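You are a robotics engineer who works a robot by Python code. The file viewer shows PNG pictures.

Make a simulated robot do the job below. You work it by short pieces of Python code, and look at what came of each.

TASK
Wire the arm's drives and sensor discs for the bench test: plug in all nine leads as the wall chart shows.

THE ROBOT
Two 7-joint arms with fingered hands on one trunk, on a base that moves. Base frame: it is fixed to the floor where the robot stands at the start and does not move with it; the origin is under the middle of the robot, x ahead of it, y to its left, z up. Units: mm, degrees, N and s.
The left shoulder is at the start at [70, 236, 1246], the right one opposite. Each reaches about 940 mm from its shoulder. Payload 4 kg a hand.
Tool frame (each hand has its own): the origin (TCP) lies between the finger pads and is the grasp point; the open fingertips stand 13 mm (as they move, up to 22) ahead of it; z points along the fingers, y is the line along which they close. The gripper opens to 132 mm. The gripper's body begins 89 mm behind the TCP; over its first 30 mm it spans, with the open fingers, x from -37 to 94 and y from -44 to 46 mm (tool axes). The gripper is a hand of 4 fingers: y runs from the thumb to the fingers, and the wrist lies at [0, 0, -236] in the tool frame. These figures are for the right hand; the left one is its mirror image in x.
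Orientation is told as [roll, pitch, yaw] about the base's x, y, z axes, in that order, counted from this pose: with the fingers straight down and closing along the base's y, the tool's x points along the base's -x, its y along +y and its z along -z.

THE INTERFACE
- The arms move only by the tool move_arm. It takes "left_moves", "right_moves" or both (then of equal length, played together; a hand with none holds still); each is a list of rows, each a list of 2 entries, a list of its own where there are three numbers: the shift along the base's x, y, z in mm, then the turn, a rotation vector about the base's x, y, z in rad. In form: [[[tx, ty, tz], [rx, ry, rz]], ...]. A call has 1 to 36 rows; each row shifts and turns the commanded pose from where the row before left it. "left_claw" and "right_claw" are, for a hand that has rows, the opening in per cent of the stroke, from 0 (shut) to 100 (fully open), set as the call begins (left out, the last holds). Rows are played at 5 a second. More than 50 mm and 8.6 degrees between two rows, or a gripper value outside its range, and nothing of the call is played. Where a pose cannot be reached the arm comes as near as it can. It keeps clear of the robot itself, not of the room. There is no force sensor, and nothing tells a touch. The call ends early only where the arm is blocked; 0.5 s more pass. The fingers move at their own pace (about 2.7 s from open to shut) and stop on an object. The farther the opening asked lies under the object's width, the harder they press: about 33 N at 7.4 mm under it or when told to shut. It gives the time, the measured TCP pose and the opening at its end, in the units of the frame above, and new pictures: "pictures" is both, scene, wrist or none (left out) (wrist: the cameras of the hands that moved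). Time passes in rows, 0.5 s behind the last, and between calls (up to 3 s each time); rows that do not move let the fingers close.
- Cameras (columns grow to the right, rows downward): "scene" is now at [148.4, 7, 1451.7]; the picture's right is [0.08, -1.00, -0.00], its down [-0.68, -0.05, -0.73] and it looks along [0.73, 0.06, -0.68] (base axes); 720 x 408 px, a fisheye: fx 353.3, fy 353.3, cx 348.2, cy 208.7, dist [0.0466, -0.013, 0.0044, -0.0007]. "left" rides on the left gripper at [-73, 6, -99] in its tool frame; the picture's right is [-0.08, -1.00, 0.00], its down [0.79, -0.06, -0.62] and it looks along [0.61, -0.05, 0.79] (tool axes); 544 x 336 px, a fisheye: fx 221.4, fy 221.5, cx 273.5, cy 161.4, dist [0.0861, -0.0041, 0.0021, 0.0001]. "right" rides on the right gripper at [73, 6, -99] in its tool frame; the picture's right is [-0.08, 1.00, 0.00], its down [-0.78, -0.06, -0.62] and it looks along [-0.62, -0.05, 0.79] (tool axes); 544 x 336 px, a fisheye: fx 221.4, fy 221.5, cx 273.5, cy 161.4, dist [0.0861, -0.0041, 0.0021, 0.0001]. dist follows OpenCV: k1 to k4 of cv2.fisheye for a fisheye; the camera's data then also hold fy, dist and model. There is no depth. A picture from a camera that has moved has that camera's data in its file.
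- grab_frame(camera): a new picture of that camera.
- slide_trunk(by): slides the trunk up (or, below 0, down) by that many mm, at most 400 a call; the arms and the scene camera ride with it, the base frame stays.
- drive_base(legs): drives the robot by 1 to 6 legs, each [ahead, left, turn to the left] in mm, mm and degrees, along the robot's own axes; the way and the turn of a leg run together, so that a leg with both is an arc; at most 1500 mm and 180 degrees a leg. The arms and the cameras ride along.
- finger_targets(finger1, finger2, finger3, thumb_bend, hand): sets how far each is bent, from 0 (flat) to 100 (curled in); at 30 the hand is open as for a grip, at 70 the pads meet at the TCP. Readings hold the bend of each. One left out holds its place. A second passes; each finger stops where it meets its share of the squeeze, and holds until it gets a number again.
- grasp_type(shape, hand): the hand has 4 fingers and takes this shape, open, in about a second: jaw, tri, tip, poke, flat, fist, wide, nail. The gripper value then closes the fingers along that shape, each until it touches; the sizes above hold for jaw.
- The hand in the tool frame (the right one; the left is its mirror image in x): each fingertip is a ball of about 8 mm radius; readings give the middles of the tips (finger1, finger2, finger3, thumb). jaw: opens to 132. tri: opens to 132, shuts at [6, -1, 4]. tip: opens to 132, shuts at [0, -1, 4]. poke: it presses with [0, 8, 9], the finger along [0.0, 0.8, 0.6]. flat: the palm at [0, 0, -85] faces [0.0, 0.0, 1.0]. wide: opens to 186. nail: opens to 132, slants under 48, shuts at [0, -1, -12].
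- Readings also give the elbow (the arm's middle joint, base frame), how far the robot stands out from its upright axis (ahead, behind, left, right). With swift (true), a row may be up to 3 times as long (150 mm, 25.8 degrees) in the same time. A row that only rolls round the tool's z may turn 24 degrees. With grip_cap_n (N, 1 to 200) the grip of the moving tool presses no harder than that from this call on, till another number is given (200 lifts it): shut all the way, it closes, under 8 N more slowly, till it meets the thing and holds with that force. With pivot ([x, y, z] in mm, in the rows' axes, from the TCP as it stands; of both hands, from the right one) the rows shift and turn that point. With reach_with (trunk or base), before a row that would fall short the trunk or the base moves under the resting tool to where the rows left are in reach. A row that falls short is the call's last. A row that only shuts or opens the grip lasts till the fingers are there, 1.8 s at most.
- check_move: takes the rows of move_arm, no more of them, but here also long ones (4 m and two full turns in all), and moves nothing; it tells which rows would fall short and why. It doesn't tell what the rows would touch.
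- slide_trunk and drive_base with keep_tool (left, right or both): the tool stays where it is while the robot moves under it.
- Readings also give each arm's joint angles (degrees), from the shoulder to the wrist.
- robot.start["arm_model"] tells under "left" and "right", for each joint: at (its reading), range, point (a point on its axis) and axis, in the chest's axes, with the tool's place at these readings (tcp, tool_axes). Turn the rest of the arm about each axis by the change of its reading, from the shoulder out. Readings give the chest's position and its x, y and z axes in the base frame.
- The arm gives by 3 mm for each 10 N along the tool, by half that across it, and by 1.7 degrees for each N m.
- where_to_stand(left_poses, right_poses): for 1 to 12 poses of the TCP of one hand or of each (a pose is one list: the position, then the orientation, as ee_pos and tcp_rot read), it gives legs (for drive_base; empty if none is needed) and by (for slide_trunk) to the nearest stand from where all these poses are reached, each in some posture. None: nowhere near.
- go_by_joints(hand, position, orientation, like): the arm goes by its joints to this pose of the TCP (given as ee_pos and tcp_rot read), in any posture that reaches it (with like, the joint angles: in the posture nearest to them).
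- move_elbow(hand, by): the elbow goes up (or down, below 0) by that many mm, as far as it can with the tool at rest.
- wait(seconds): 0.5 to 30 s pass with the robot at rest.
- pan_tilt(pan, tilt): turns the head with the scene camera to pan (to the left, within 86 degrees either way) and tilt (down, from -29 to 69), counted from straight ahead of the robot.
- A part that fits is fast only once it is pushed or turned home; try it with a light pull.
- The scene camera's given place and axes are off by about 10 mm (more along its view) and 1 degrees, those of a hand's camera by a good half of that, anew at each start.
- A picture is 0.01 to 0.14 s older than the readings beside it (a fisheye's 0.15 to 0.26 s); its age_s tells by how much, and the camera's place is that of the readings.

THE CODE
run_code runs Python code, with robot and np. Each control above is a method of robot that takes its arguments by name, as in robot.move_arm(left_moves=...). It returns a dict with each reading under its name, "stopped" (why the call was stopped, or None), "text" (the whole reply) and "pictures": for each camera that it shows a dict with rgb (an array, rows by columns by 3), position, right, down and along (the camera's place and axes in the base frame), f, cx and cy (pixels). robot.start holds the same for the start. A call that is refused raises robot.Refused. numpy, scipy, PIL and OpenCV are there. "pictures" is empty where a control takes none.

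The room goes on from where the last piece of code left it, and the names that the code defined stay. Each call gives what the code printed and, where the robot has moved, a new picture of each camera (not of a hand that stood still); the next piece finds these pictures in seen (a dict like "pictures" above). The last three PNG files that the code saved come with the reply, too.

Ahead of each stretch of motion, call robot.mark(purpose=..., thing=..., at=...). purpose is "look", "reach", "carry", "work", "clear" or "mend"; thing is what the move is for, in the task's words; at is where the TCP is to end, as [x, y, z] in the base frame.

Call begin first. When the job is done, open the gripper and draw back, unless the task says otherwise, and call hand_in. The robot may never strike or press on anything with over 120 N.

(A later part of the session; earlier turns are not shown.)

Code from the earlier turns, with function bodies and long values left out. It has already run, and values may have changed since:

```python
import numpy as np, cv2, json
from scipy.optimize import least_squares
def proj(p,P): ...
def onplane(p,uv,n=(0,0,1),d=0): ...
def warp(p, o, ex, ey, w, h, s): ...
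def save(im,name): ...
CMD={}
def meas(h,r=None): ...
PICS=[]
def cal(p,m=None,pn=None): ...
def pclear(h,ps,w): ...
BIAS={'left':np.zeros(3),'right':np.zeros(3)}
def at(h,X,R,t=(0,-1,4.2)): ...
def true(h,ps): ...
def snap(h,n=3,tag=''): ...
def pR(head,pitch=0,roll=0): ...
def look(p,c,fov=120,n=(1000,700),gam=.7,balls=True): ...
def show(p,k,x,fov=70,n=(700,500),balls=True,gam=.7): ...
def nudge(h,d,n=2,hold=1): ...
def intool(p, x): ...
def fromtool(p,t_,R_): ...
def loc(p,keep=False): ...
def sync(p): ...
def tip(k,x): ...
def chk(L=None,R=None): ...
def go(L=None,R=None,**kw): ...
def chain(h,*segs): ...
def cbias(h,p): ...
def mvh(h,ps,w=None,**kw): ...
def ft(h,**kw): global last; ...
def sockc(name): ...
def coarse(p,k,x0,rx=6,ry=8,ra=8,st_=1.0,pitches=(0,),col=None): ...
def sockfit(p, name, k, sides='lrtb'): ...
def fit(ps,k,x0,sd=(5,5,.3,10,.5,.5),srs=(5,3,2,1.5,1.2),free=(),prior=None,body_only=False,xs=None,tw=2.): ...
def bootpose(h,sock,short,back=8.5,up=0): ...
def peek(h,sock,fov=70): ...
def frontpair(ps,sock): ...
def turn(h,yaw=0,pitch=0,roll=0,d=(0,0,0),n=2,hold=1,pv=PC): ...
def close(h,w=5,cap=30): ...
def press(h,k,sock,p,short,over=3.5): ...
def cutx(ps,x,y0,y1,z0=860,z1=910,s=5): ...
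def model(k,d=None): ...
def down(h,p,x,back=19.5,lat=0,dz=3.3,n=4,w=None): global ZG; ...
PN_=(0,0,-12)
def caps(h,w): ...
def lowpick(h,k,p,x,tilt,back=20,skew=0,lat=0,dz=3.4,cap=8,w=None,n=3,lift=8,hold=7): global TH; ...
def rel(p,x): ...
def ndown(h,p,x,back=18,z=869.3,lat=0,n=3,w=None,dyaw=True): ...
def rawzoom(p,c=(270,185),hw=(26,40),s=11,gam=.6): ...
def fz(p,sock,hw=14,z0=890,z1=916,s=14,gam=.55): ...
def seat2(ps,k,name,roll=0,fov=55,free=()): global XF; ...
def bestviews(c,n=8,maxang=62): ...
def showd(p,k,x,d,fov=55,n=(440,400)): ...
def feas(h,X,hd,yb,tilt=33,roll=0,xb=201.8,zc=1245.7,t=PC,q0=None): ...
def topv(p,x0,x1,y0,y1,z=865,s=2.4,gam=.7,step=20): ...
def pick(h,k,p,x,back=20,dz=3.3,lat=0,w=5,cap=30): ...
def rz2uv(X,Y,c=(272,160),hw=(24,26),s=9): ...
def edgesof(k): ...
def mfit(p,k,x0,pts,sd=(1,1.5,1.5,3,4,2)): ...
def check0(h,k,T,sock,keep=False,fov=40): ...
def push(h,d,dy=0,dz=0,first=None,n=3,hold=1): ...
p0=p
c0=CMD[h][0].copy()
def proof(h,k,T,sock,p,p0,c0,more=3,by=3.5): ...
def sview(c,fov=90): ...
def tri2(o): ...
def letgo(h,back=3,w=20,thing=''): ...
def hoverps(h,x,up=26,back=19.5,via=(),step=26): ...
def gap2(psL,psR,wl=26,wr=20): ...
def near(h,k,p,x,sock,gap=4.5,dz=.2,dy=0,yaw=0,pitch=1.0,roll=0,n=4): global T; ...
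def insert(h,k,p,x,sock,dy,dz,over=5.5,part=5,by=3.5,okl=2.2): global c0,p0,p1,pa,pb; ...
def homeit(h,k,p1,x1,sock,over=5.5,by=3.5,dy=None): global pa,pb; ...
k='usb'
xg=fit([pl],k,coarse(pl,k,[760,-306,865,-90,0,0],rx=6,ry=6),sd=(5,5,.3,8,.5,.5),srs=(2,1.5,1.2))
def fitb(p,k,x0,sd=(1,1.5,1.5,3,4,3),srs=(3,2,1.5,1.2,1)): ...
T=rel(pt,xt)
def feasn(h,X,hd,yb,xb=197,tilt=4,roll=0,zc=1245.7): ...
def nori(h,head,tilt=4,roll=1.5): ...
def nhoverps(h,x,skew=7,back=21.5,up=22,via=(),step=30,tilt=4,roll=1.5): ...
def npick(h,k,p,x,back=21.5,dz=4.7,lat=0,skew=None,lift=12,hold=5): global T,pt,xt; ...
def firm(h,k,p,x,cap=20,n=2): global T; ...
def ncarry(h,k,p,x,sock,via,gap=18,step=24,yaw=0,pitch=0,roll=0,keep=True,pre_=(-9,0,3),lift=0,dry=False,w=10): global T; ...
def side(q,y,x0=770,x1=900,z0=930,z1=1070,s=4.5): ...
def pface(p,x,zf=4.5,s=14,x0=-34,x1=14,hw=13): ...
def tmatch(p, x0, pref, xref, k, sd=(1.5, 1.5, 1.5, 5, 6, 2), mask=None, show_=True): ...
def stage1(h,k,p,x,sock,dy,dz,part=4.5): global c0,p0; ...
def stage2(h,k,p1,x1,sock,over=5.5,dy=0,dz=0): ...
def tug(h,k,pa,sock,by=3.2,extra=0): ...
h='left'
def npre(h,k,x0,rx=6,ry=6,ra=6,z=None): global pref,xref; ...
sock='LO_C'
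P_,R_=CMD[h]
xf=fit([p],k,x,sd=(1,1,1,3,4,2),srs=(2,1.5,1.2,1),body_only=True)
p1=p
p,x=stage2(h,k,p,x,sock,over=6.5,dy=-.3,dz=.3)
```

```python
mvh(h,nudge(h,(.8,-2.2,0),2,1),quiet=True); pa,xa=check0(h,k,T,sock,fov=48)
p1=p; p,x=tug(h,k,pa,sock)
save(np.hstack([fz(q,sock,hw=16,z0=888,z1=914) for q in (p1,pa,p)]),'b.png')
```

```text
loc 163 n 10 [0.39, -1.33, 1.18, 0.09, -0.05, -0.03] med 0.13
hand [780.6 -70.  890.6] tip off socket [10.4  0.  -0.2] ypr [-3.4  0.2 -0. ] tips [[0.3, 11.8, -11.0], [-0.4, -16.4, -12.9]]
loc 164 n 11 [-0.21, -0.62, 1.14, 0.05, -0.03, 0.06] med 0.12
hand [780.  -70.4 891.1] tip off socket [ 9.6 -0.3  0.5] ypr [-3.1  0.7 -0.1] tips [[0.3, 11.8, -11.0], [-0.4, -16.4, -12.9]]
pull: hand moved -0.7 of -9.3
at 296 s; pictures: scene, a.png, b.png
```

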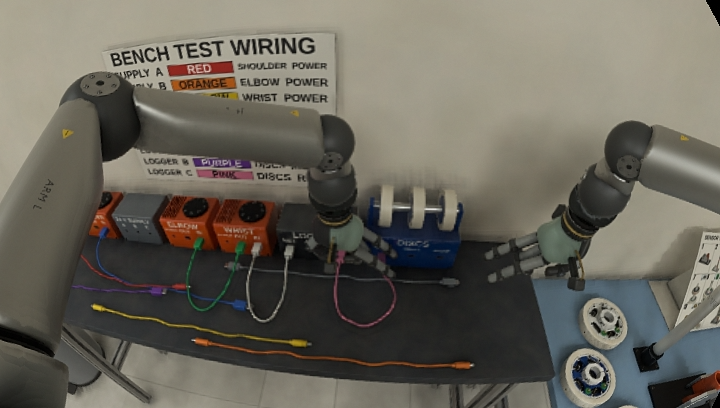

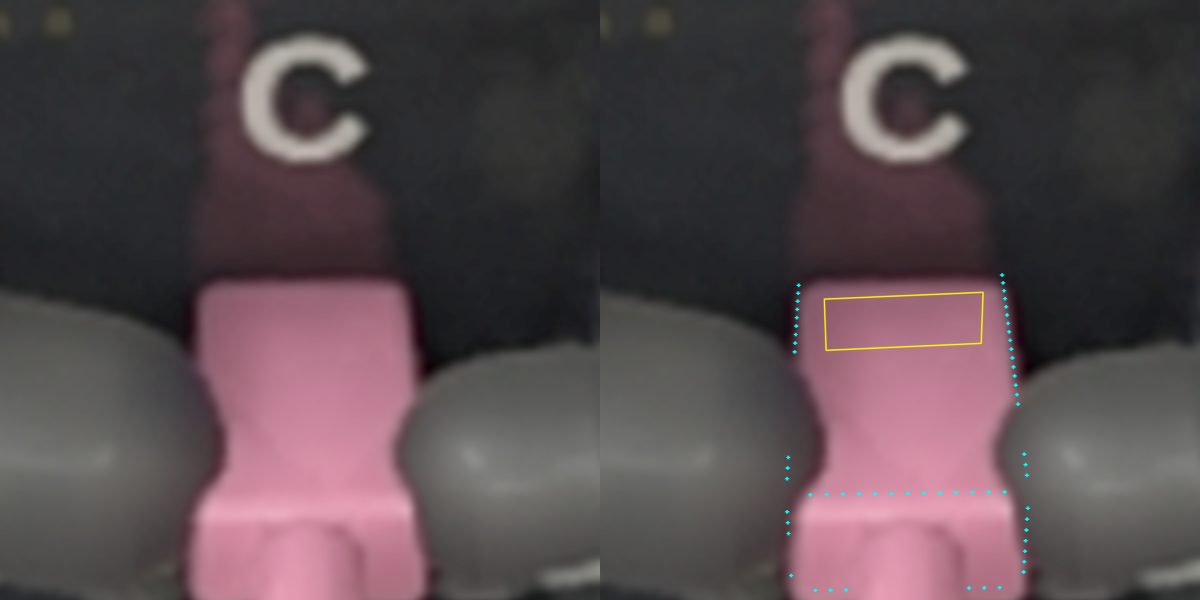

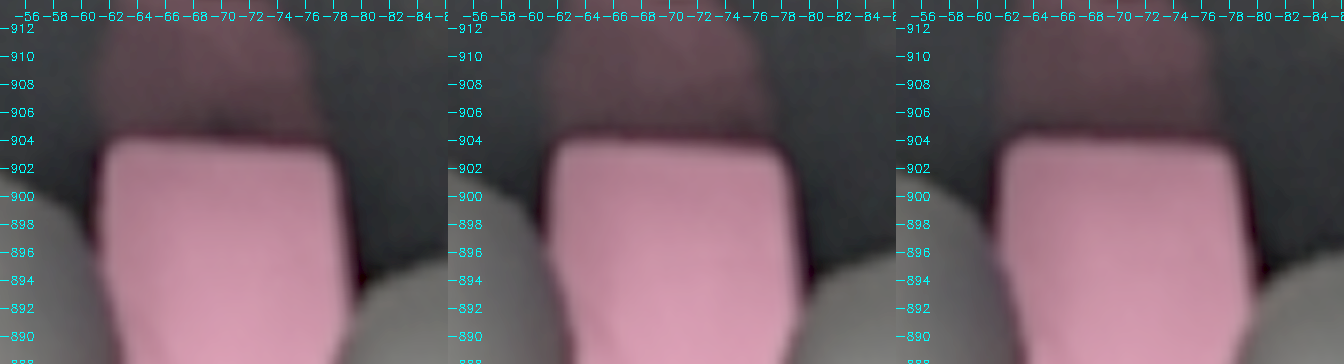

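```python
from scipy.optimize import minimize
def dragsim(Xs,path,ds,EI=30.,w=2.5e-4,mu=.6,mp=.08):
    n=len(Xs); fr=np.full(n,mu*w*ds); fr[-1]=fr[-2]=mu*mp/2
    def pos(th,P): return P+np.vstack([[0,0],np.cumsum(ds*np.c_[np.cos(th),np.sin(th)],0)])
    d=np.diff(Xs,axis=0); th=np.unwrap(np.arctan2(d[:,1],d[:,0])); X=Xs.copy(); kb=np.full(n-2,EI/ds); kb[-2:]*=30
    for P,a in path:
        def E(t):
            t=np.r_[a,t]; Y=pos(t,P); D=Y-X; r=np.sqrt((D**2).sum(1)+.02); dt=np.diff(t); G=D*(fr/r)[:,None]; S=np.cumsum(G[::-1],0)[::-1][1:]
            g=ds*(-np.sin(t)*S[:,0]+np.cos(t)*S[:,1]); g[1:]+=kb*dt; g[:-1]-=kb*dt
            return (fr*r).sum()+.5*(kb*dt**2).sum(),g[1:]
        th=np.r_[a,minimize(E,th[1:],jac=True,method='L-BFGS-B',options={'maxiter':400}).x]; X=pos(th,P)
    return X
def lin(pts,n=25): 
    o=[]
    for a,b in zip(pts,pts[1:]): o+=[(np.array(a[:2])+(np.array(b[:2])-a[:2])*u,np.radians(a[2]+(b[2]-a[2])*u)) for u in (np.arange(n)+1)/n]
    return o
X0=np.c_[np.full(46,761.),-279+10*np.arange(46)]
for pts in ([(761,-279,90),(675,-262,100),(630,-425,80)],[(761,-279,90),(675,-262,100),(570,-330,65),(560,-410,70)],[(761,-279,90),(675,-262,100),(520,-300,55),(500,-385,62)]):
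    X=dragsim(X0,lin(pts),10.); print(pts[-1],'L front',X[-1].round(),'heading %.0f'%np.degrees(np.arctan2(*(X[-1]-X[-3])[::-1])),'x at y=-70,-160:',np.interp([-70,-160],X[:,1],X[:,0]).round())
sc=snap('scene'); save(topv(sc,560,810,-330,200,z=864,s=2.5),'b.png')
```

```text
(630, -425, 80) L front [733.  13.] heading 77 x at y=-70,-160: [713. 692.]
(560, -410, 70) L front [719.  11.] heading 68 x at y=-70,-160: [686. 651.]
(500, -385, 62) L front [707.  14.] heading 62 x at y=-70,-160: [662. 614.]
at 296 s; pictures: b.png
```

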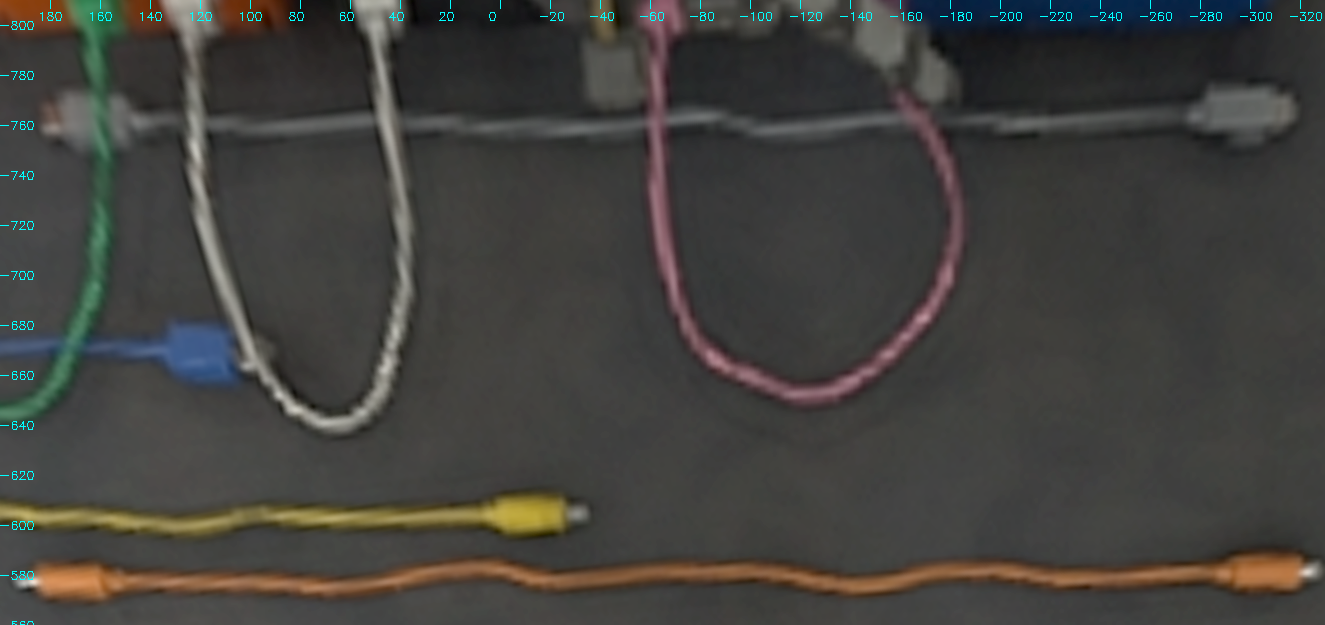

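```python
letgo('left',3,25)
P_,R_=CMD['left']
psL=chain('left',([(P_+[-9,0,28],R_)],14),([at('left',(725,-30,975),nori('left',-20,6),PN_),at('left',(660,330,990),nori('left',-80,4),PN_)],44))
h='right'; THING='gray lead, right plug'; BIAS[h]=meas(h)[0]-CMD[h][0]
Rk=nori(h,14,20,3)
psR=chain(h,([at(h,(750,-330,945),nori(h,10,17,3),PN_),at(h,(778,-293,915),Rk,PN_),at(h,(782,-292,892),Rk,PN_)],22)); psR=[CMD[h]]*3+psR; psR+=[psR[-1]]*2
print(len(psL),len(psR)); pclear('left',true('left',psL),26); pclear(h,true(h,psR+[at(h,(783,-292,873),Rk,PN_)]),4); print(gap2(psL,psR,26,10))
robot.mark(purpose='reach',thing=THING,at=[787,-291,862])
go(L=psL,R=psR,rw=4)
p=snap(h); loc(p); sync(p); cbias(h,p)
x=fit([p],k,coarse(p,k,xg,rx=5,ry=5),sd=(4,4,.3,6,.3,.5),srs=(1.5,1.2,1)); print(p['P']+p['R']@np.array(PN_,float),p['P']+p['tips']@p['R'].T)
save(show(p,k,x,120,(900,560)),'a.png')
```

```text
opened to 24.4 [1.0, 68.0, 4.0, 50.0]
14 15
clear (box,table) {'thumb': (7.5, 41.5), 'finger': (15.5, 43.6), 'rear': (46.6, 43.6), 'front': (1.3, 49.6), 'cam': (100.7, 115.7), 'palm': (10.8, 123.8)}
clear (box,table) {'thumb': (2.7, 2.7), 'finger': (9.5, 4.6), 'rear': (52.9, 2.0), 'front': (10.8, 17.7), 'cam': (103.2, 55.0), 'palm': (6.7, 82.6)}
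[165. 161. 159. 149. 153. 178. 207. 238. 271. 313. 357. 403. 458. 510. 510.]
t 301.3 stopped None base [196.7, -129.6, 0.1] chest [204.4, -128.3, 1245.8]
left [660.8, 326.3, 980.6] [1.8, 4.4, 100.1] w 25.5 q [135.0, 69.6, -138.6, 102.9, -80.0, 17.1, -51.6]
right [783.6, -291.9, 882.0] [3.3, -19.9, 12.9] w 4.0 q [104.3, 37.4, -122.9, 106.7, -49.4, -10.0, 52.7]
 err left [-0.1 -2.3  1.5] [-0.4  0.2 -0. ] None
 err right [-0.7 -2.6  2.3] [0.1 0.1 0. ] None
loc 166 n 3 [2.11, 1.29, -0.16, 0.0, 0.02, -0.16] med 0.44
bias [ 0.5 -0.1  2.3]
fit usb [764.9, -306.3, 865.0, -89.3, -0.2, 0.7] sd [0.2, 0.1, 0.2, 0.5, 0.3, 0.4] inl 0.63
[ 780.9 -291.   893.3] [[ 734.1 -196.7  891.7]
 [ 779.4 -281.7  892.5]
 [ 777.3 -187.9  904.7]
 [ 783.5 -303.   893.5]]
at 301 s; pictures: scene, right, left, a.png
```

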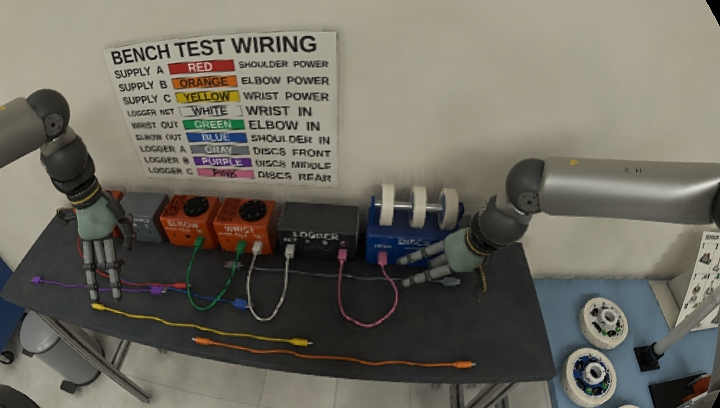

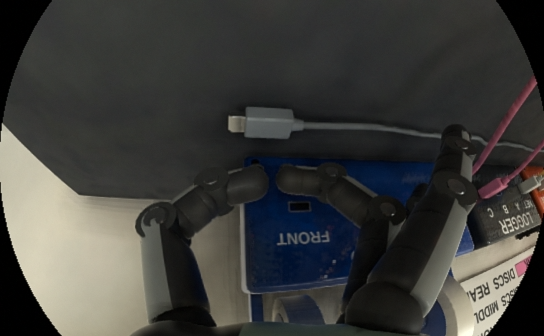

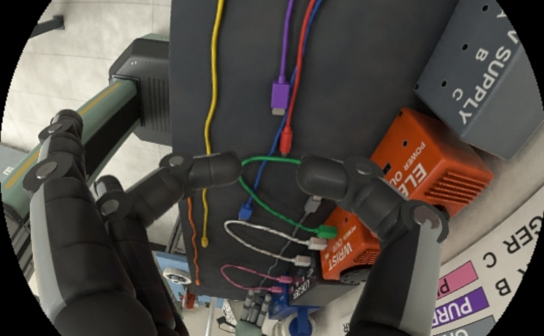

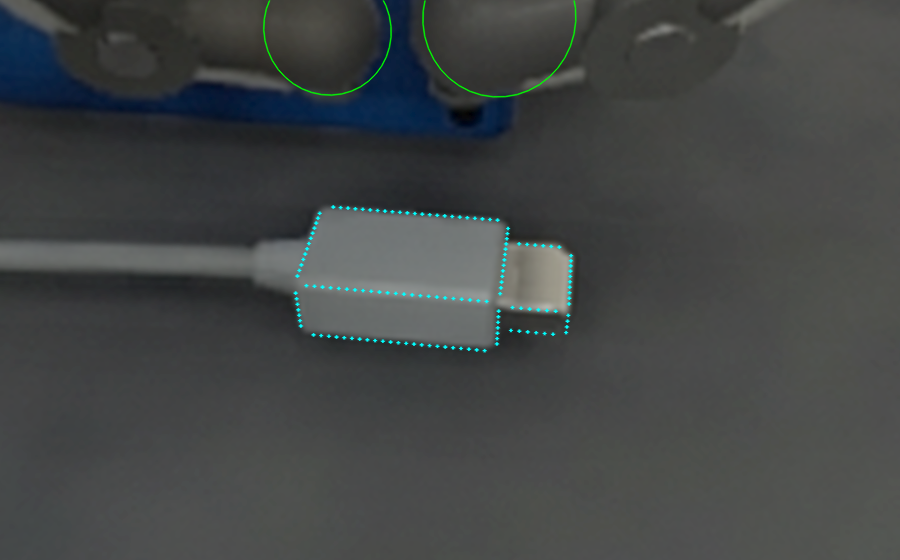

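```python
im,to,bk=look(p,x[:3]+pR(*x[3:6])@[-7,0,0],120,(900,560)); print('box foot',onplane(cal(p),np.array([bk(300,123),bk(480,136)]).reshape(2,2),d=861))
robot.mark(purpose='work',thing='draw the gray right plug away from the box',at=[695,-283,862])
ps=chain(h,([at(h,(783.5,-292,873),Rk,PN_)],10),([at(h,(765,-292,873),Rk,PN_)],9),([at(h,(735,-289,873),nori(h,17,20,3),PN_)],14)); 
mvh(h,ps,quiet=True)
p=snap(h); sync(p); print(p['P']+p['R']@np.array(PN_,float)); save(look(p,p['P']+p['R']@np.array(PN_,float)+[-15,0,-5],120,(900,560))[0],'a.png')
```

```text
box foot [[ 805.1 -268.   861. ]
 [ 805.2 -299.   861. ]]
[ 734.7 -289.4  872.4]
at 304 s; pictures: scene, right, a.png
```

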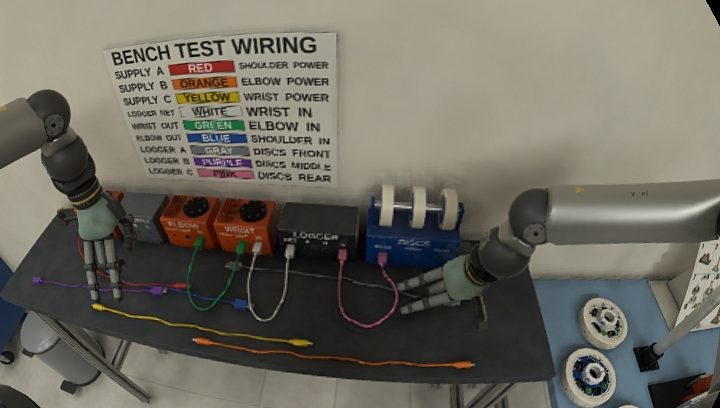

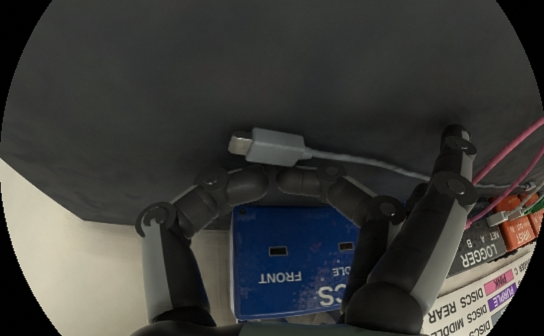

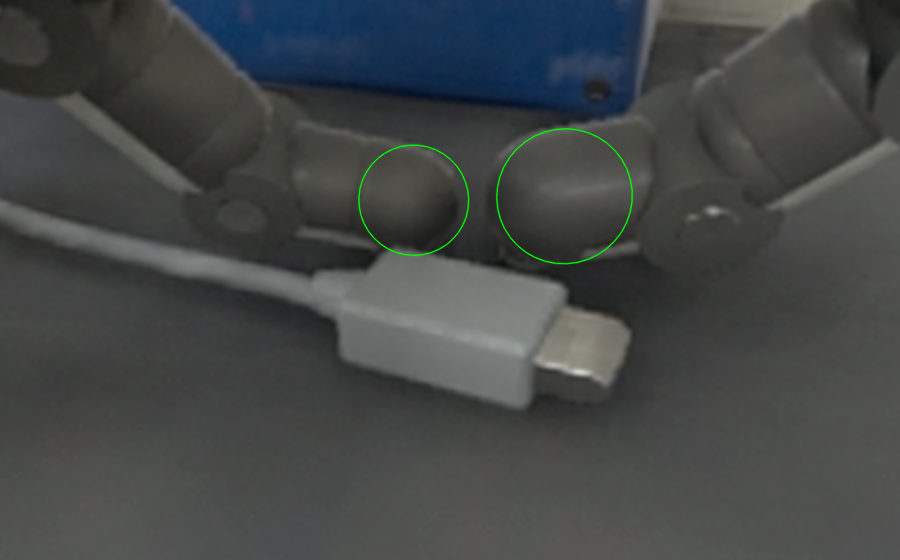

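```python
ps=chain(h,([at(h,(694,-287,873),nori(h,19,20,3),PN_)],14)); mvh(h,ps,quiet=True)
p=snap(h); loc(p); sync(p); cbias(h,p); c=p['P']+p['R']@np.array(PN_,float); print(c)
x=fit([p],k,coarse(p,k,[c[0]-20,c[1]-20,865.1,-90,0,0],rx=8,ry=8,ra=14),sd=(4,4,.3,6,.3,.5),srs=(2,1.5,1.2,1)); save(show(p,k,x,120,(900,560)),'a.png')
```

```text
loc 168 n 2 [1.83, 0.38, -0.02, -0.03, 0.16, -0.1] med 0.3
bias [-0.4  0.9  2. ]
[ 693.1 -286.   872.6]
fit usb [667.5, -296.2, 864.6, -109.0, 0.4, 0.8] sd [0.3, 0.1, 0.2, 0.4, 0.3, 0.4] inl 0.74
at 305 s; pictures: scene, right, a.png
```

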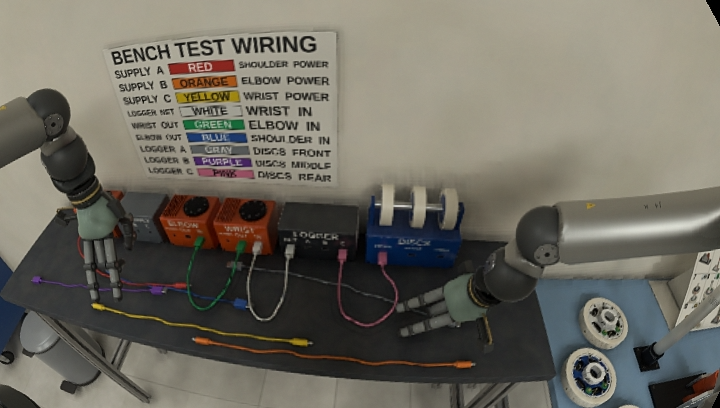

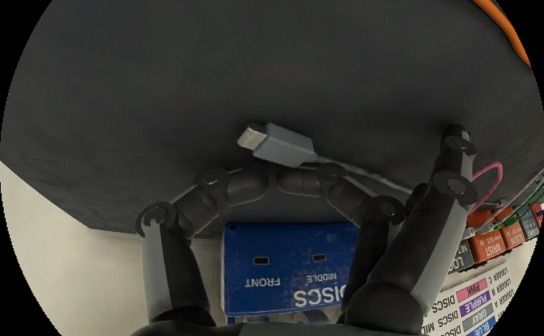

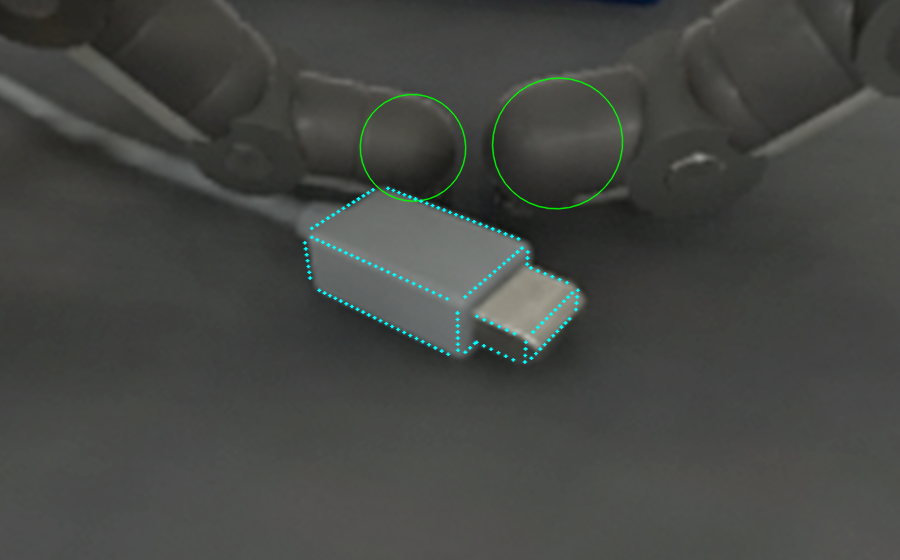

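```python
for sk in (7,12,16):
    print(sk,feasn('right',(674.5,-276,869),x[3]+sk,-130))
    ps,G=nhoverps(h,x,skew=sk,back=21.5,via=[at(h,(699,-286,895),nori(h,17,18,3),PN_),at(h,(680,-280,925),nori(h,-40,8,2),PN_)],step=30,up=20); ps+=[at(h,G,ps[-1][1],PN_)]
    print(len(ps),chk(R=ps)); pclear(h,true(h,ps),25)
```

```text
7 ([87, 32, -100, 101, -82, -4, 170], 16.7)
right hand would fall short: row 17 (row 17: joint 5, 7 at its end (1 is at the shoulder); short by 3.0 mm and 8.0 degrees; another posture of the arm reaches the last pose; with reach_with the robot looks for a place from which the rows are in reach)
right fingertips at the last pose, as now bent (base frame): [[780.0, -275.0, 870.0], [685.0, -278.0, 867.0], [769.0, -320.0, 871.0], [663.0, -274.0, 869.0]]
20 False
clear (box,table) {'thumb': (83.2, -1.3), 'finger': (59.9, 0.5), 'rear': (11.2, 1.6), 'front': (9.1, 4.8), 'cam': (73.5, 78.4), 'palm': (78.3, 80.7)}
12 ([88, 31, -102, 104, -82, -5, 170], 2.5)
20 True
clear (box,table) {'thumb': (82.9, -1.3), 'finger': (60.2, 0.5), 'rear': (11.7, 1.6), 'front': (9.3, 4.8), 'cam': (80.6, 78.4), 'palm': (78.3, 80.7)}
16 ([98, 28, -115, 106, -71, 0, 170], 0.0)
19 True
clear (box,table) {'thumb': (83.1, -1.3), 'finger': (60.5, 0.5), 'rear': (12.7, 1.6), 'front': (9.7, 4.8), 'cam': (86.5, 78.4), 'palm': (78.3, 80.7)}
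at 305 s; pictures: scene
```

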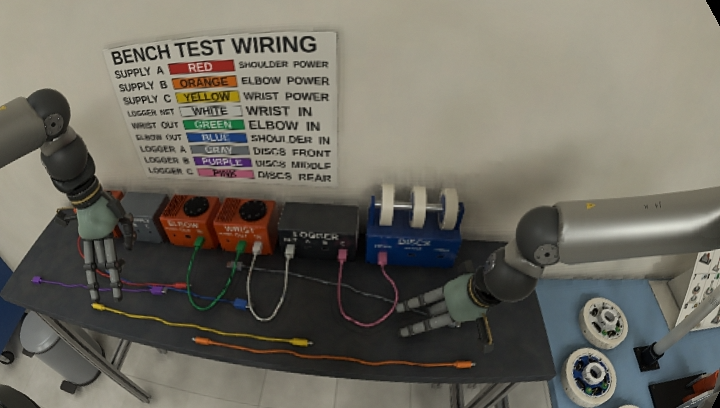

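```python
P_,R_=CMD[h]
mvh(h,[(P_+[2,8,-.7],R_),(P_+[-5,10,-.7],R_),(P_+[-12,11,-.7],R_),(P_+[-15,11,-.7],R_)],quiet=True)
p=snap(h); loc(p); sync(p); cbias(h,p); c=p['P']+p['R']@np.array(PN_,float); print(c)
x=fit([p],k,coarse(p,k,[c[0]-16,c[1]-22,865.1,-95,0,0],rx=8,ry=8,ra=16),sd=(4,4,.3,6,.3,.5),srs=(2,1.5,1.2,1)); save(show(p,k,x,120,(900,560)),'a.png')
```

```text
loc 169 n 27 [1.14, 0.61, 0.9, 0.04, -0.01, -0.16] med 0.24
bias [0.6 1.9 1.4]
[ 679.1 -273.9  871.4]
fit usb [660.5, -295.0, 864.3, -101.5, 0.1, -0.4] sd [0.3, 0.1, 0.2, 0.4, 0.2, 0.4] inl 0.79
at 306 s; pictures: scene, right, a.png
```

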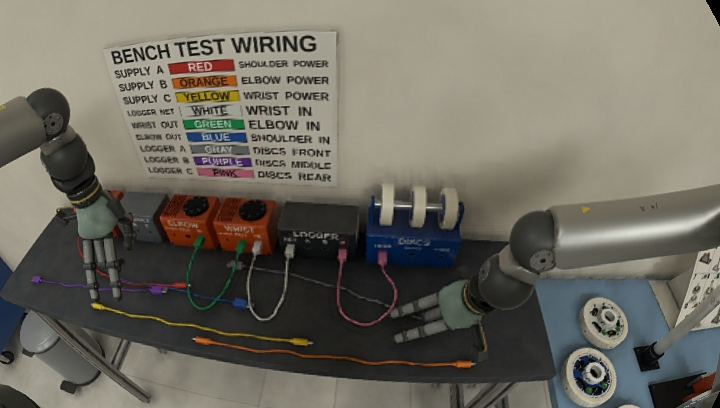

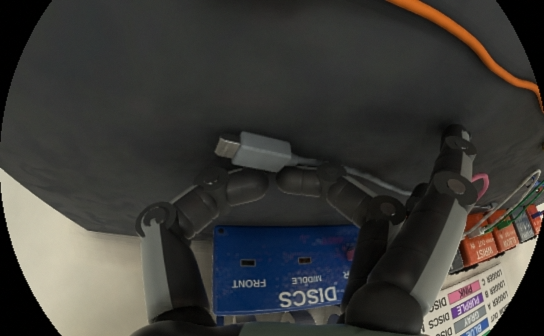

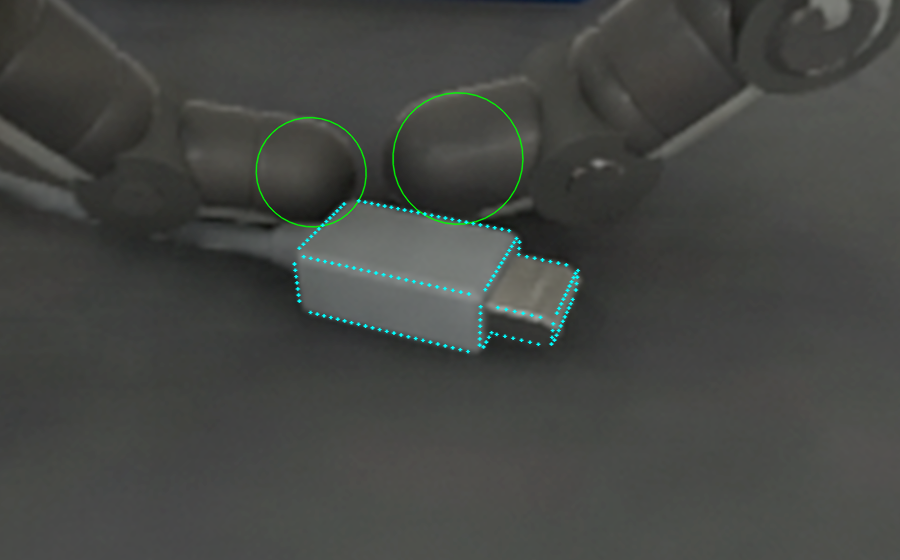

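```python
ps,G=nhoverps(h,x,skew=9.5,back=21.5,via=[at(h,(c[0]+4,c[1],893),nori(h,16,17,3),PN_),at(h,(668,-274,922),nori(h,-40,8,2),PN_)],step=30,up=20); ps+=[ps[-1]]
pclear(h,true(h,ps),25); robot.mark(purpose='reach',thing=THING,at=list(G+[0,0,-12])); mvh(h,ps,w=25)
p,x=npre(h,k,x,ra=10)
```

```text
clear (box,table) {'thumb': (97.4, 18.7), 'finger': (70.3, 20.5), 'rear': (22.7, 21.6), 'front': (20.1, 24.8), 'cam': (97.7, 81.8), 'palm': (88.9, 100.7)}
t 309.9 stopped None base [196.7, -129.6, 0.1] chest [205.0, -126.9, 1245.8]
right [664.7, -275.9, 877.3] [1.5, -4.1, -92.1] w 24.6 q [96.4, 30.6, -108.5, 112.2, -77.7, -2.8, 172.8]
 err right [0.2 0.8 1.7] [-0.1  0.  -0. ] None
loc 170 n 4 [-0.52, 0.11, 0.57, -0.0, -0.06, 0.01] med 2.41
bias [-0.3 -0.8  0.1]
fit usb [659.8, -297.5, 865.0, -102.7, -0.3, 0.1] sd [0.1, 0.3, 0.3, 0.3, 0.3, 0.5] inl 0.86
pinch in plug frame [-21.3  -0.6  22.6] plug ypr with hand upright [-10.7  -4.   -2.1]
pinch [ 663.9 -276.7  887.7] [[-0.5, 20.4, -11.1], [-0.4, -22.2, -13.2]]
at 310 s; pictures: scene, right, a.png
```

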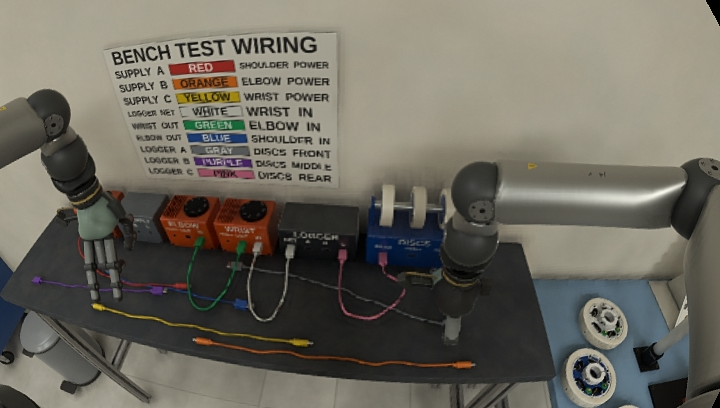

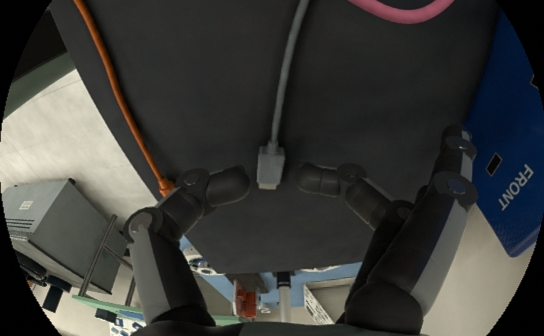

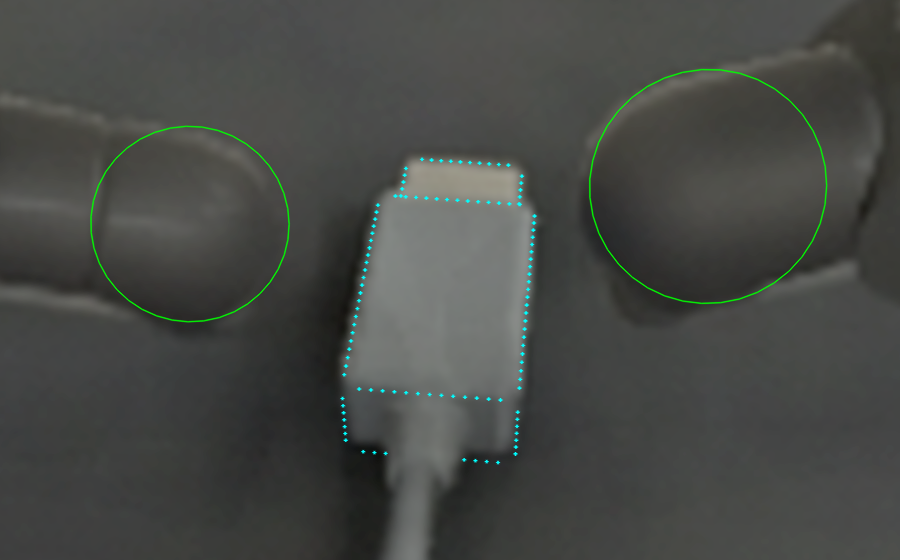

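```python
p,x=npick(h,k,p,x,back=21.0,lift=12)
p,x=firm(h,k,p,x)
```

```text
down by [  0.5  -0.3 -18. ] turn 0
11.9 [14.0, 72.0, 17.0, 55.0]
no matches
fit usb [662.7, -299.0, 864.9, -101.3, -2.4, 1.3] sd [0.1, 0.6, 0.5, 0.3, 0.5, 1.0] inl 0.89
pinch in plug frame [-22.9   0.    6.2] plug ypr with hand upright [-9.3 -6.  -1.6]
11.9 [21.0, 72.0, 22.0, 55.0]
loc 172 n 4 [-0.29, -0.69, 0.48, 0.03, -0.04, -0.04] med 2.53
fit usb [659.5, -298.8, 876.0, -101.3, -2.5, 1.4] sd [0.1, 0.5, 0.4, 0.3, 0.4, 1.0] inl 0.94
pinch in plug frame [-22.7   0.    5.7] plug ypr with hand upright [-9.4 -6.2 -0.7]
10.3 [25.0, 73.0, 24.0, 56.0]
[[22.7, 103.6, -12.8], [-0.5, 13.1, -10.7], [-23.4, 101.8, -11.4], [-0.2, -16.6, -13.0]] [0.0, 72.0, 2.0, 56.0]
loc 173 n 4 [0.0, -0.35, 0.01, 0.01, -0.0, -0.02] med 2.41
fit usb [661.7, -298.9, 877.4, -97.6, -1.8, 0.5] sd [0.1, 0.6, 0.5, 0.4, 0.5, 1.0] inl 0.97
pinch in plug frame [-22.3  -0.2   5.1] plug ypr with hand upright [-5.6 -5.6 -1.4]
bias [-0.2 -0.7  1.5]
at 316 s; pictures: scene, right, a.png
```

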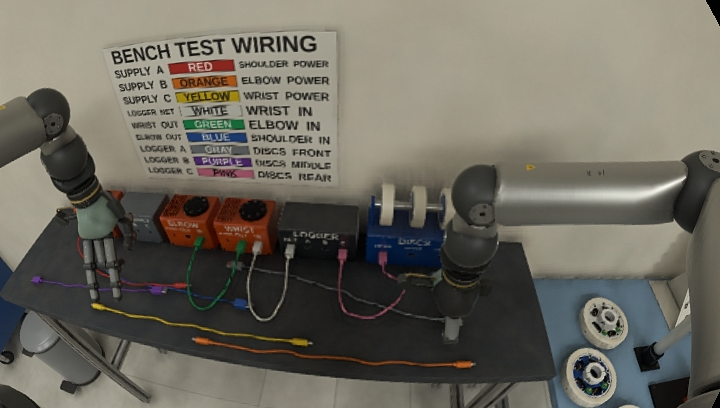

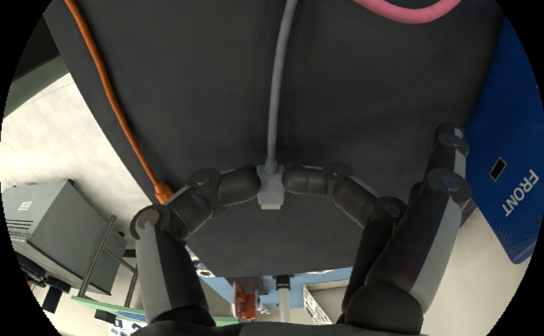

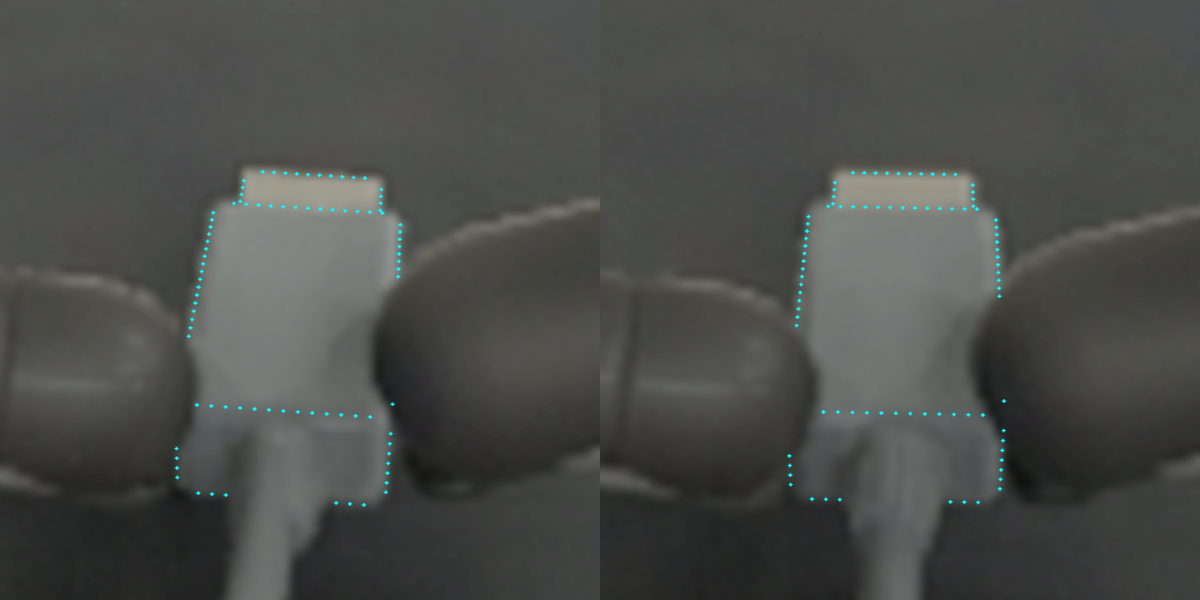

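```python
robot.mark(purpose='work',thing='draw the gray lead from under the loops',at=[612,-410,876])
T=intool(p,x)
ps=chain(h,([at(h,(645,-310,888),nori(h,-91),PN_),at(h,(612,-405,888),nori(h,-91),PN_)],20)); ps+=[ps[-1]]; mvh(h,ps,quiet=True)
p=snap(h); sync(p); x=fit([p],k,fromtool(p,*T),sd=(1,1,1,3,4,4),srs=(2.5,2,1.5,1.2,1)); T=rel(p,x); save(show(p,k,x,50,(500,500),False),'a.png')
sc=snap('scene'); save(topv(sc,540,810,-450,200,z=864,s=2.1),'b.png')
```

```text
fit usb [611.8, -427.8, 881.0, -95.5, -1.7, 1.2] sd [0.1, 0.6, 0.5, 0.4, 0.5, 1.1] inl 0.91
pinch in plug frame [-22.3  -0.1   5. ] plug ypr with hand upright [-4.4 -5.8 -0.5]
at 318 s; pictures: scene, right, a.png, b.png
```

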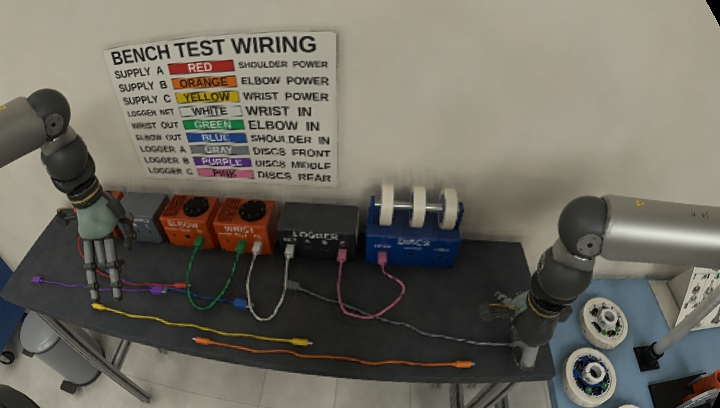

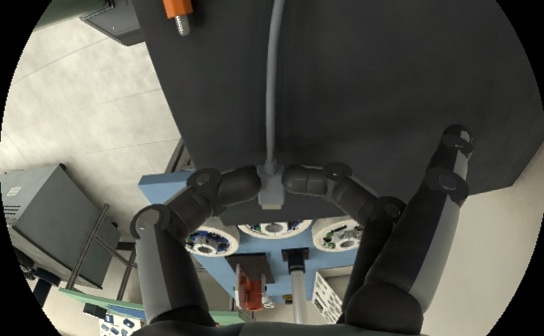

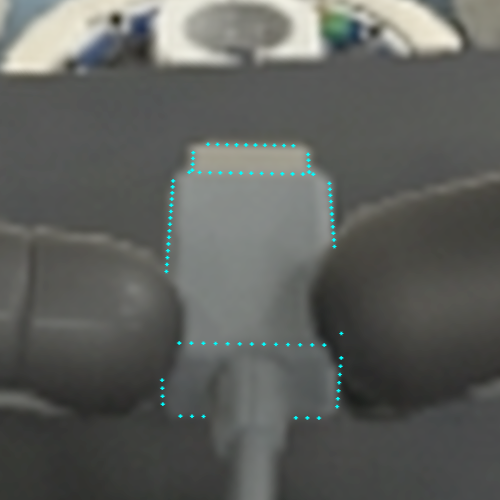

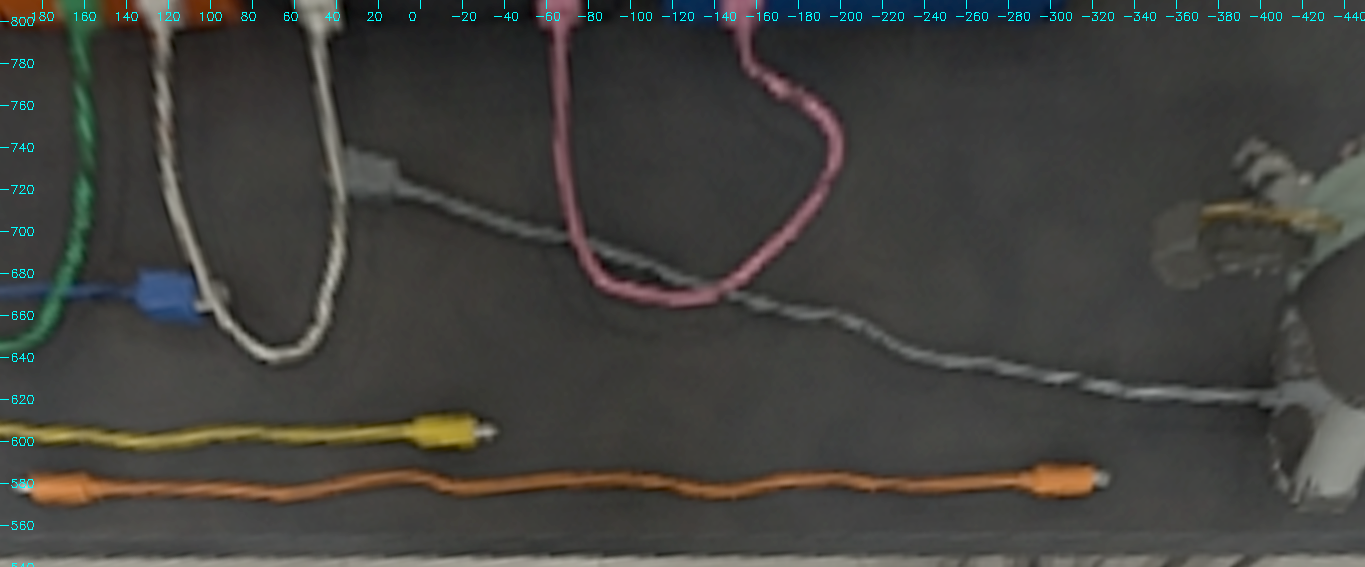

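```python
mvh(h,nudge(h,(-6,-28,0),2,0),quiet=True)
sock='DI_F'; via=[((612,-400,925),-75,5),((625,-330,955),-40,6),((660,-285,950),-8,7),((718,-272,918),5,8)]
p=snap(h); sync(p); x=fromtool(p,*T)
p,x=ncarry(h,k,p,x,sock,via,gap=16,yaw=2,pitch=1.5)
sockfit(p,sock,k); sockfit(p,'DI_M',k); save(np.hstack([fz(p,n_,hw=12,z0=892,z1=908,s=18) for n_ in ('DI_F',)]),'b.png')
```

```text
clear (box,table) {'thumb': (33.9, 34.4), 'finger': (40.3, 35.1), 'rear': (72.6, 32.5), 'front': (27.2, 38.3), 'cam': (121.2, 108.6), 'palm': (17.9, 116.7)}
20 rows; end [-0.1 -7.3  6.4]
clear (box,table) {'thumb': (9.4, 34.4), 'finger': (15.6, 35.1), 'rear': (47.9, 32.5), 'front': (2.5, 38.3), 'cam': (96.5, 108.6), 'palm': (-6.8, 116.7)}
t 323.1 stopped None base [196.7, -129.6, 0.1] chest [204.2, -127.5, 1244.4]
right [754.3, -271.2, 892.8] [0.0, -7.6, 6.4] w 106.3 q [106.8, 27.3, -121.6, 102.2, -60.8, 2.5, 66.9]
 err right [ 1.3 -0.9  2.2] [ 0.1 -0.3  0. ] None
loc 177 n 12 [2.77, -0.14, 0.02, 0.01, 0.21, -0.06] med 0.34
fit usb [774.9, -266.6, 898.2, 3.0, 1.5, -0.9] sd [0.5, 0.1, 0.4, 0.3, 0.5, 1.0] inl 0.92
pinch in plug frame [-22.1  -0.1   4.7] plug ypr with hand upright [-3.6 -6.1 -1.4]
hand [ 754.2 -267.7  890.4] tip off socket [-14.8   3.8  -1.4] ypr [ 3.   1.5 -0.9]  | unrefitted [-14.6   3.3  -1.6]
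DI_F edges l 7.35 r -4.75 t 2.65 b -1.95 -> y -268.70 z 900.25
DI_M edges l 6.85 r -5.95 t 2.55 b -1.75 -> y -209.75 z 900.30
at 323 s; pictures: scene, right, a.png, b.png
```

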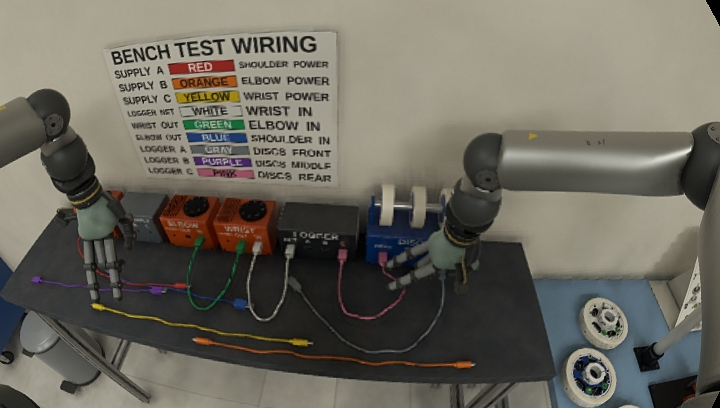

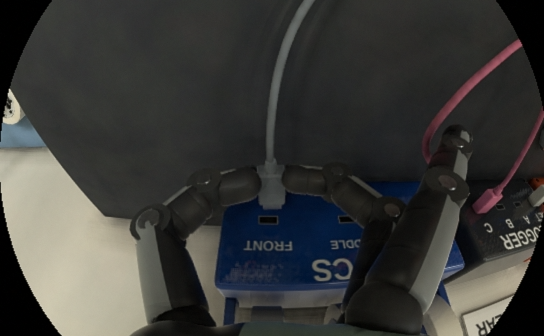

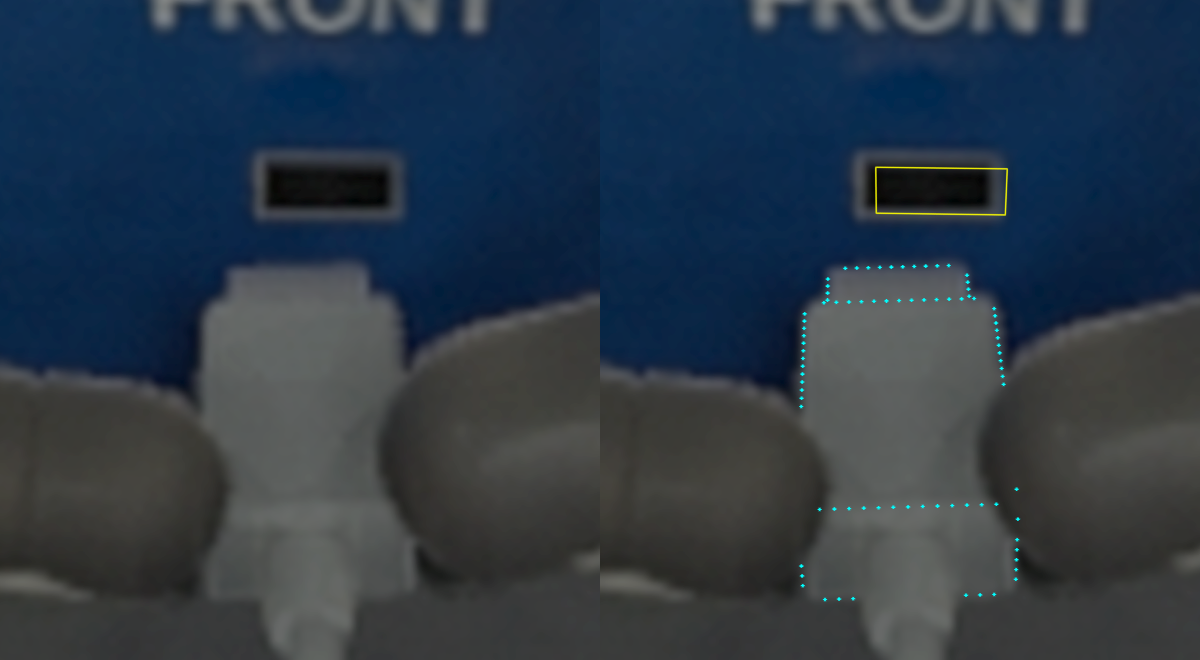

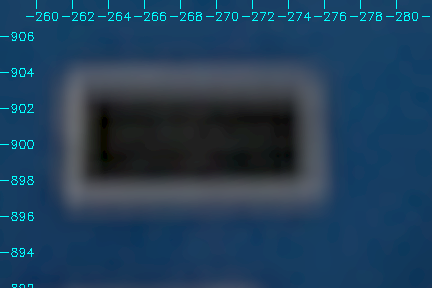

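```python
def blob(q,c,hw=11,hh=6.5,s=8,xf=None):
    cq=cal(q); o=np.array(c)+[0,hw,hh]; im=warp(cq,o,(0,-1,0),(0,0,-1),2*hw,2*hh,s).astype(np.float32).mean(2)
    t=np.zeros((int(8.6*s),int(16.4*s)),np.float32); t[:]=.35; a=lambda w_,h_:(slice(int((8.6-h_)/2*s),int((8.6+h_)/2*s)),slice(int((16.4-w_)/2*s),int((16.4+w_)/2*s)))
    t[a(15,7.4)]=1; t[a(12.5,5)]=0; t=cv2.GaussianBlur(t,(0,0),3)
    r=cv2.matchTemplate(im,t,cv2.TM_CCOEFF_NORMED); _,mx,_,l=cv2.minMaxLoc(r)
    X=o+[0,-(l[0]+t.shape[1]/2)/s,-(l[1]+t.shape[0]/2)/s]; return proj(cq,X[None])[0],mx,X
res={}
for n_,c in (('DI_R',(798.5,-150.8,899.8)),('DI_M',(798.5,-210,899.8)),('DI_F',(798.5,-269,899.8))):
    obs=[]
    for q in PICS[113:]:
        if q['hand']=='scene': continue
        d=np.array(c)-cal(q)['position']; D=np.linalg.norm(d)
        if D>330 or d@cal(q)['along']/D<.35: continue
        uv,mx,X=blob(q,c)
        if mx>.8: obs.append((q,uv,mx,X,D))
    def f(X): return np.concatenate([(lambda e:e/np.sqrt(1+(e**2).sum()/4))((proj(cal(q,pn=np.zeros(6)),X[None])[0]-uv)*D/221/1.0) for q,uv,mx,_,D in obs])
    s=least_squares(f,np.array(c)); sdv=np.sqrt(np.diag(np.linalg.inv(s.jac.T@s.jac))); res[n_]=s.x
    print(n_,s.x.round(1),sdv.round(1),[(q['id'],q['hand'][0],X[1:].round(1).tolist()) for q,_,_,X,_ in obs])
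```

```text
DI_R [ 800.8 -151.8  898.8] [0.7 0.6 0.4] [(114, 'r', [-151.1, 899.4]), (117, 'r', [-150.6, 899.3]), (118, 'r', [-150.9, 899.4]), (119, 'r', [-150.7, 899.4]), (120, 'r', [-150.4, 899.4]), (122, 'r', [-150.5, 899.6]), (124, 'l', [-150.7, 899.6]), (125, 'l', [-150.9, 899.7]), (131, 'l', [-150.6, 899.7]), (133, 'l', [-150.6, 899.7]), (148, 'r', [-150.9, 899.7])]
DI_M [ 799.9 -211.5  899.8] [0.5 0.5 0.3] [(124, 'l', [-210.4, 899.6]), (125, 'l', [-210.7, 899.7]), (126, 'l', [-210.3, 899.8]), (127, 'l', [-209.7, 899.7]), (128, 'l', [-210.2, 899.4]), (129, 'l', [-210.1, 899.7]), (130, 'l', [-209.7, 899.7]), (131, 'l', [-209.8, 899.7]), (133, 'l', [-209.9, 899.7]), (167, 'r', [-212.8, 899.2]), (168, 'r', [-211.4, 900.9]), (169, 'r', [-209.9, 899.8])]
DI_F [ 801.6 -271.8  899.3] [0.7 0.4 0.4] [(148, 'r', [-269.2, 899.8]), (149, 'r', [-269.1, 899.7]), (150, 'r', [-269.1, 899.9]), (151, 'r', [-269.1, 899.9]), (152, 'r', [-269.1, 899.8]), (166, 'r', [-270.7, 901.3]), (167, 'r', [-271.8, 899.4]), (168, 'r', [-271.1, 900.9]), (169, 'r', [-269.4, 899.8]), (170, 'r', [-270.8, 901.6]), (171, 'r', [-269.7, 901.7]), (172, 'r', [-270.8, 901.6]), (173, 'r', [-270.7, 901.3]), (177, 'r', [-268.8, 900.3])]
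at 323 s; pictures: none, as the robot has not moved
```

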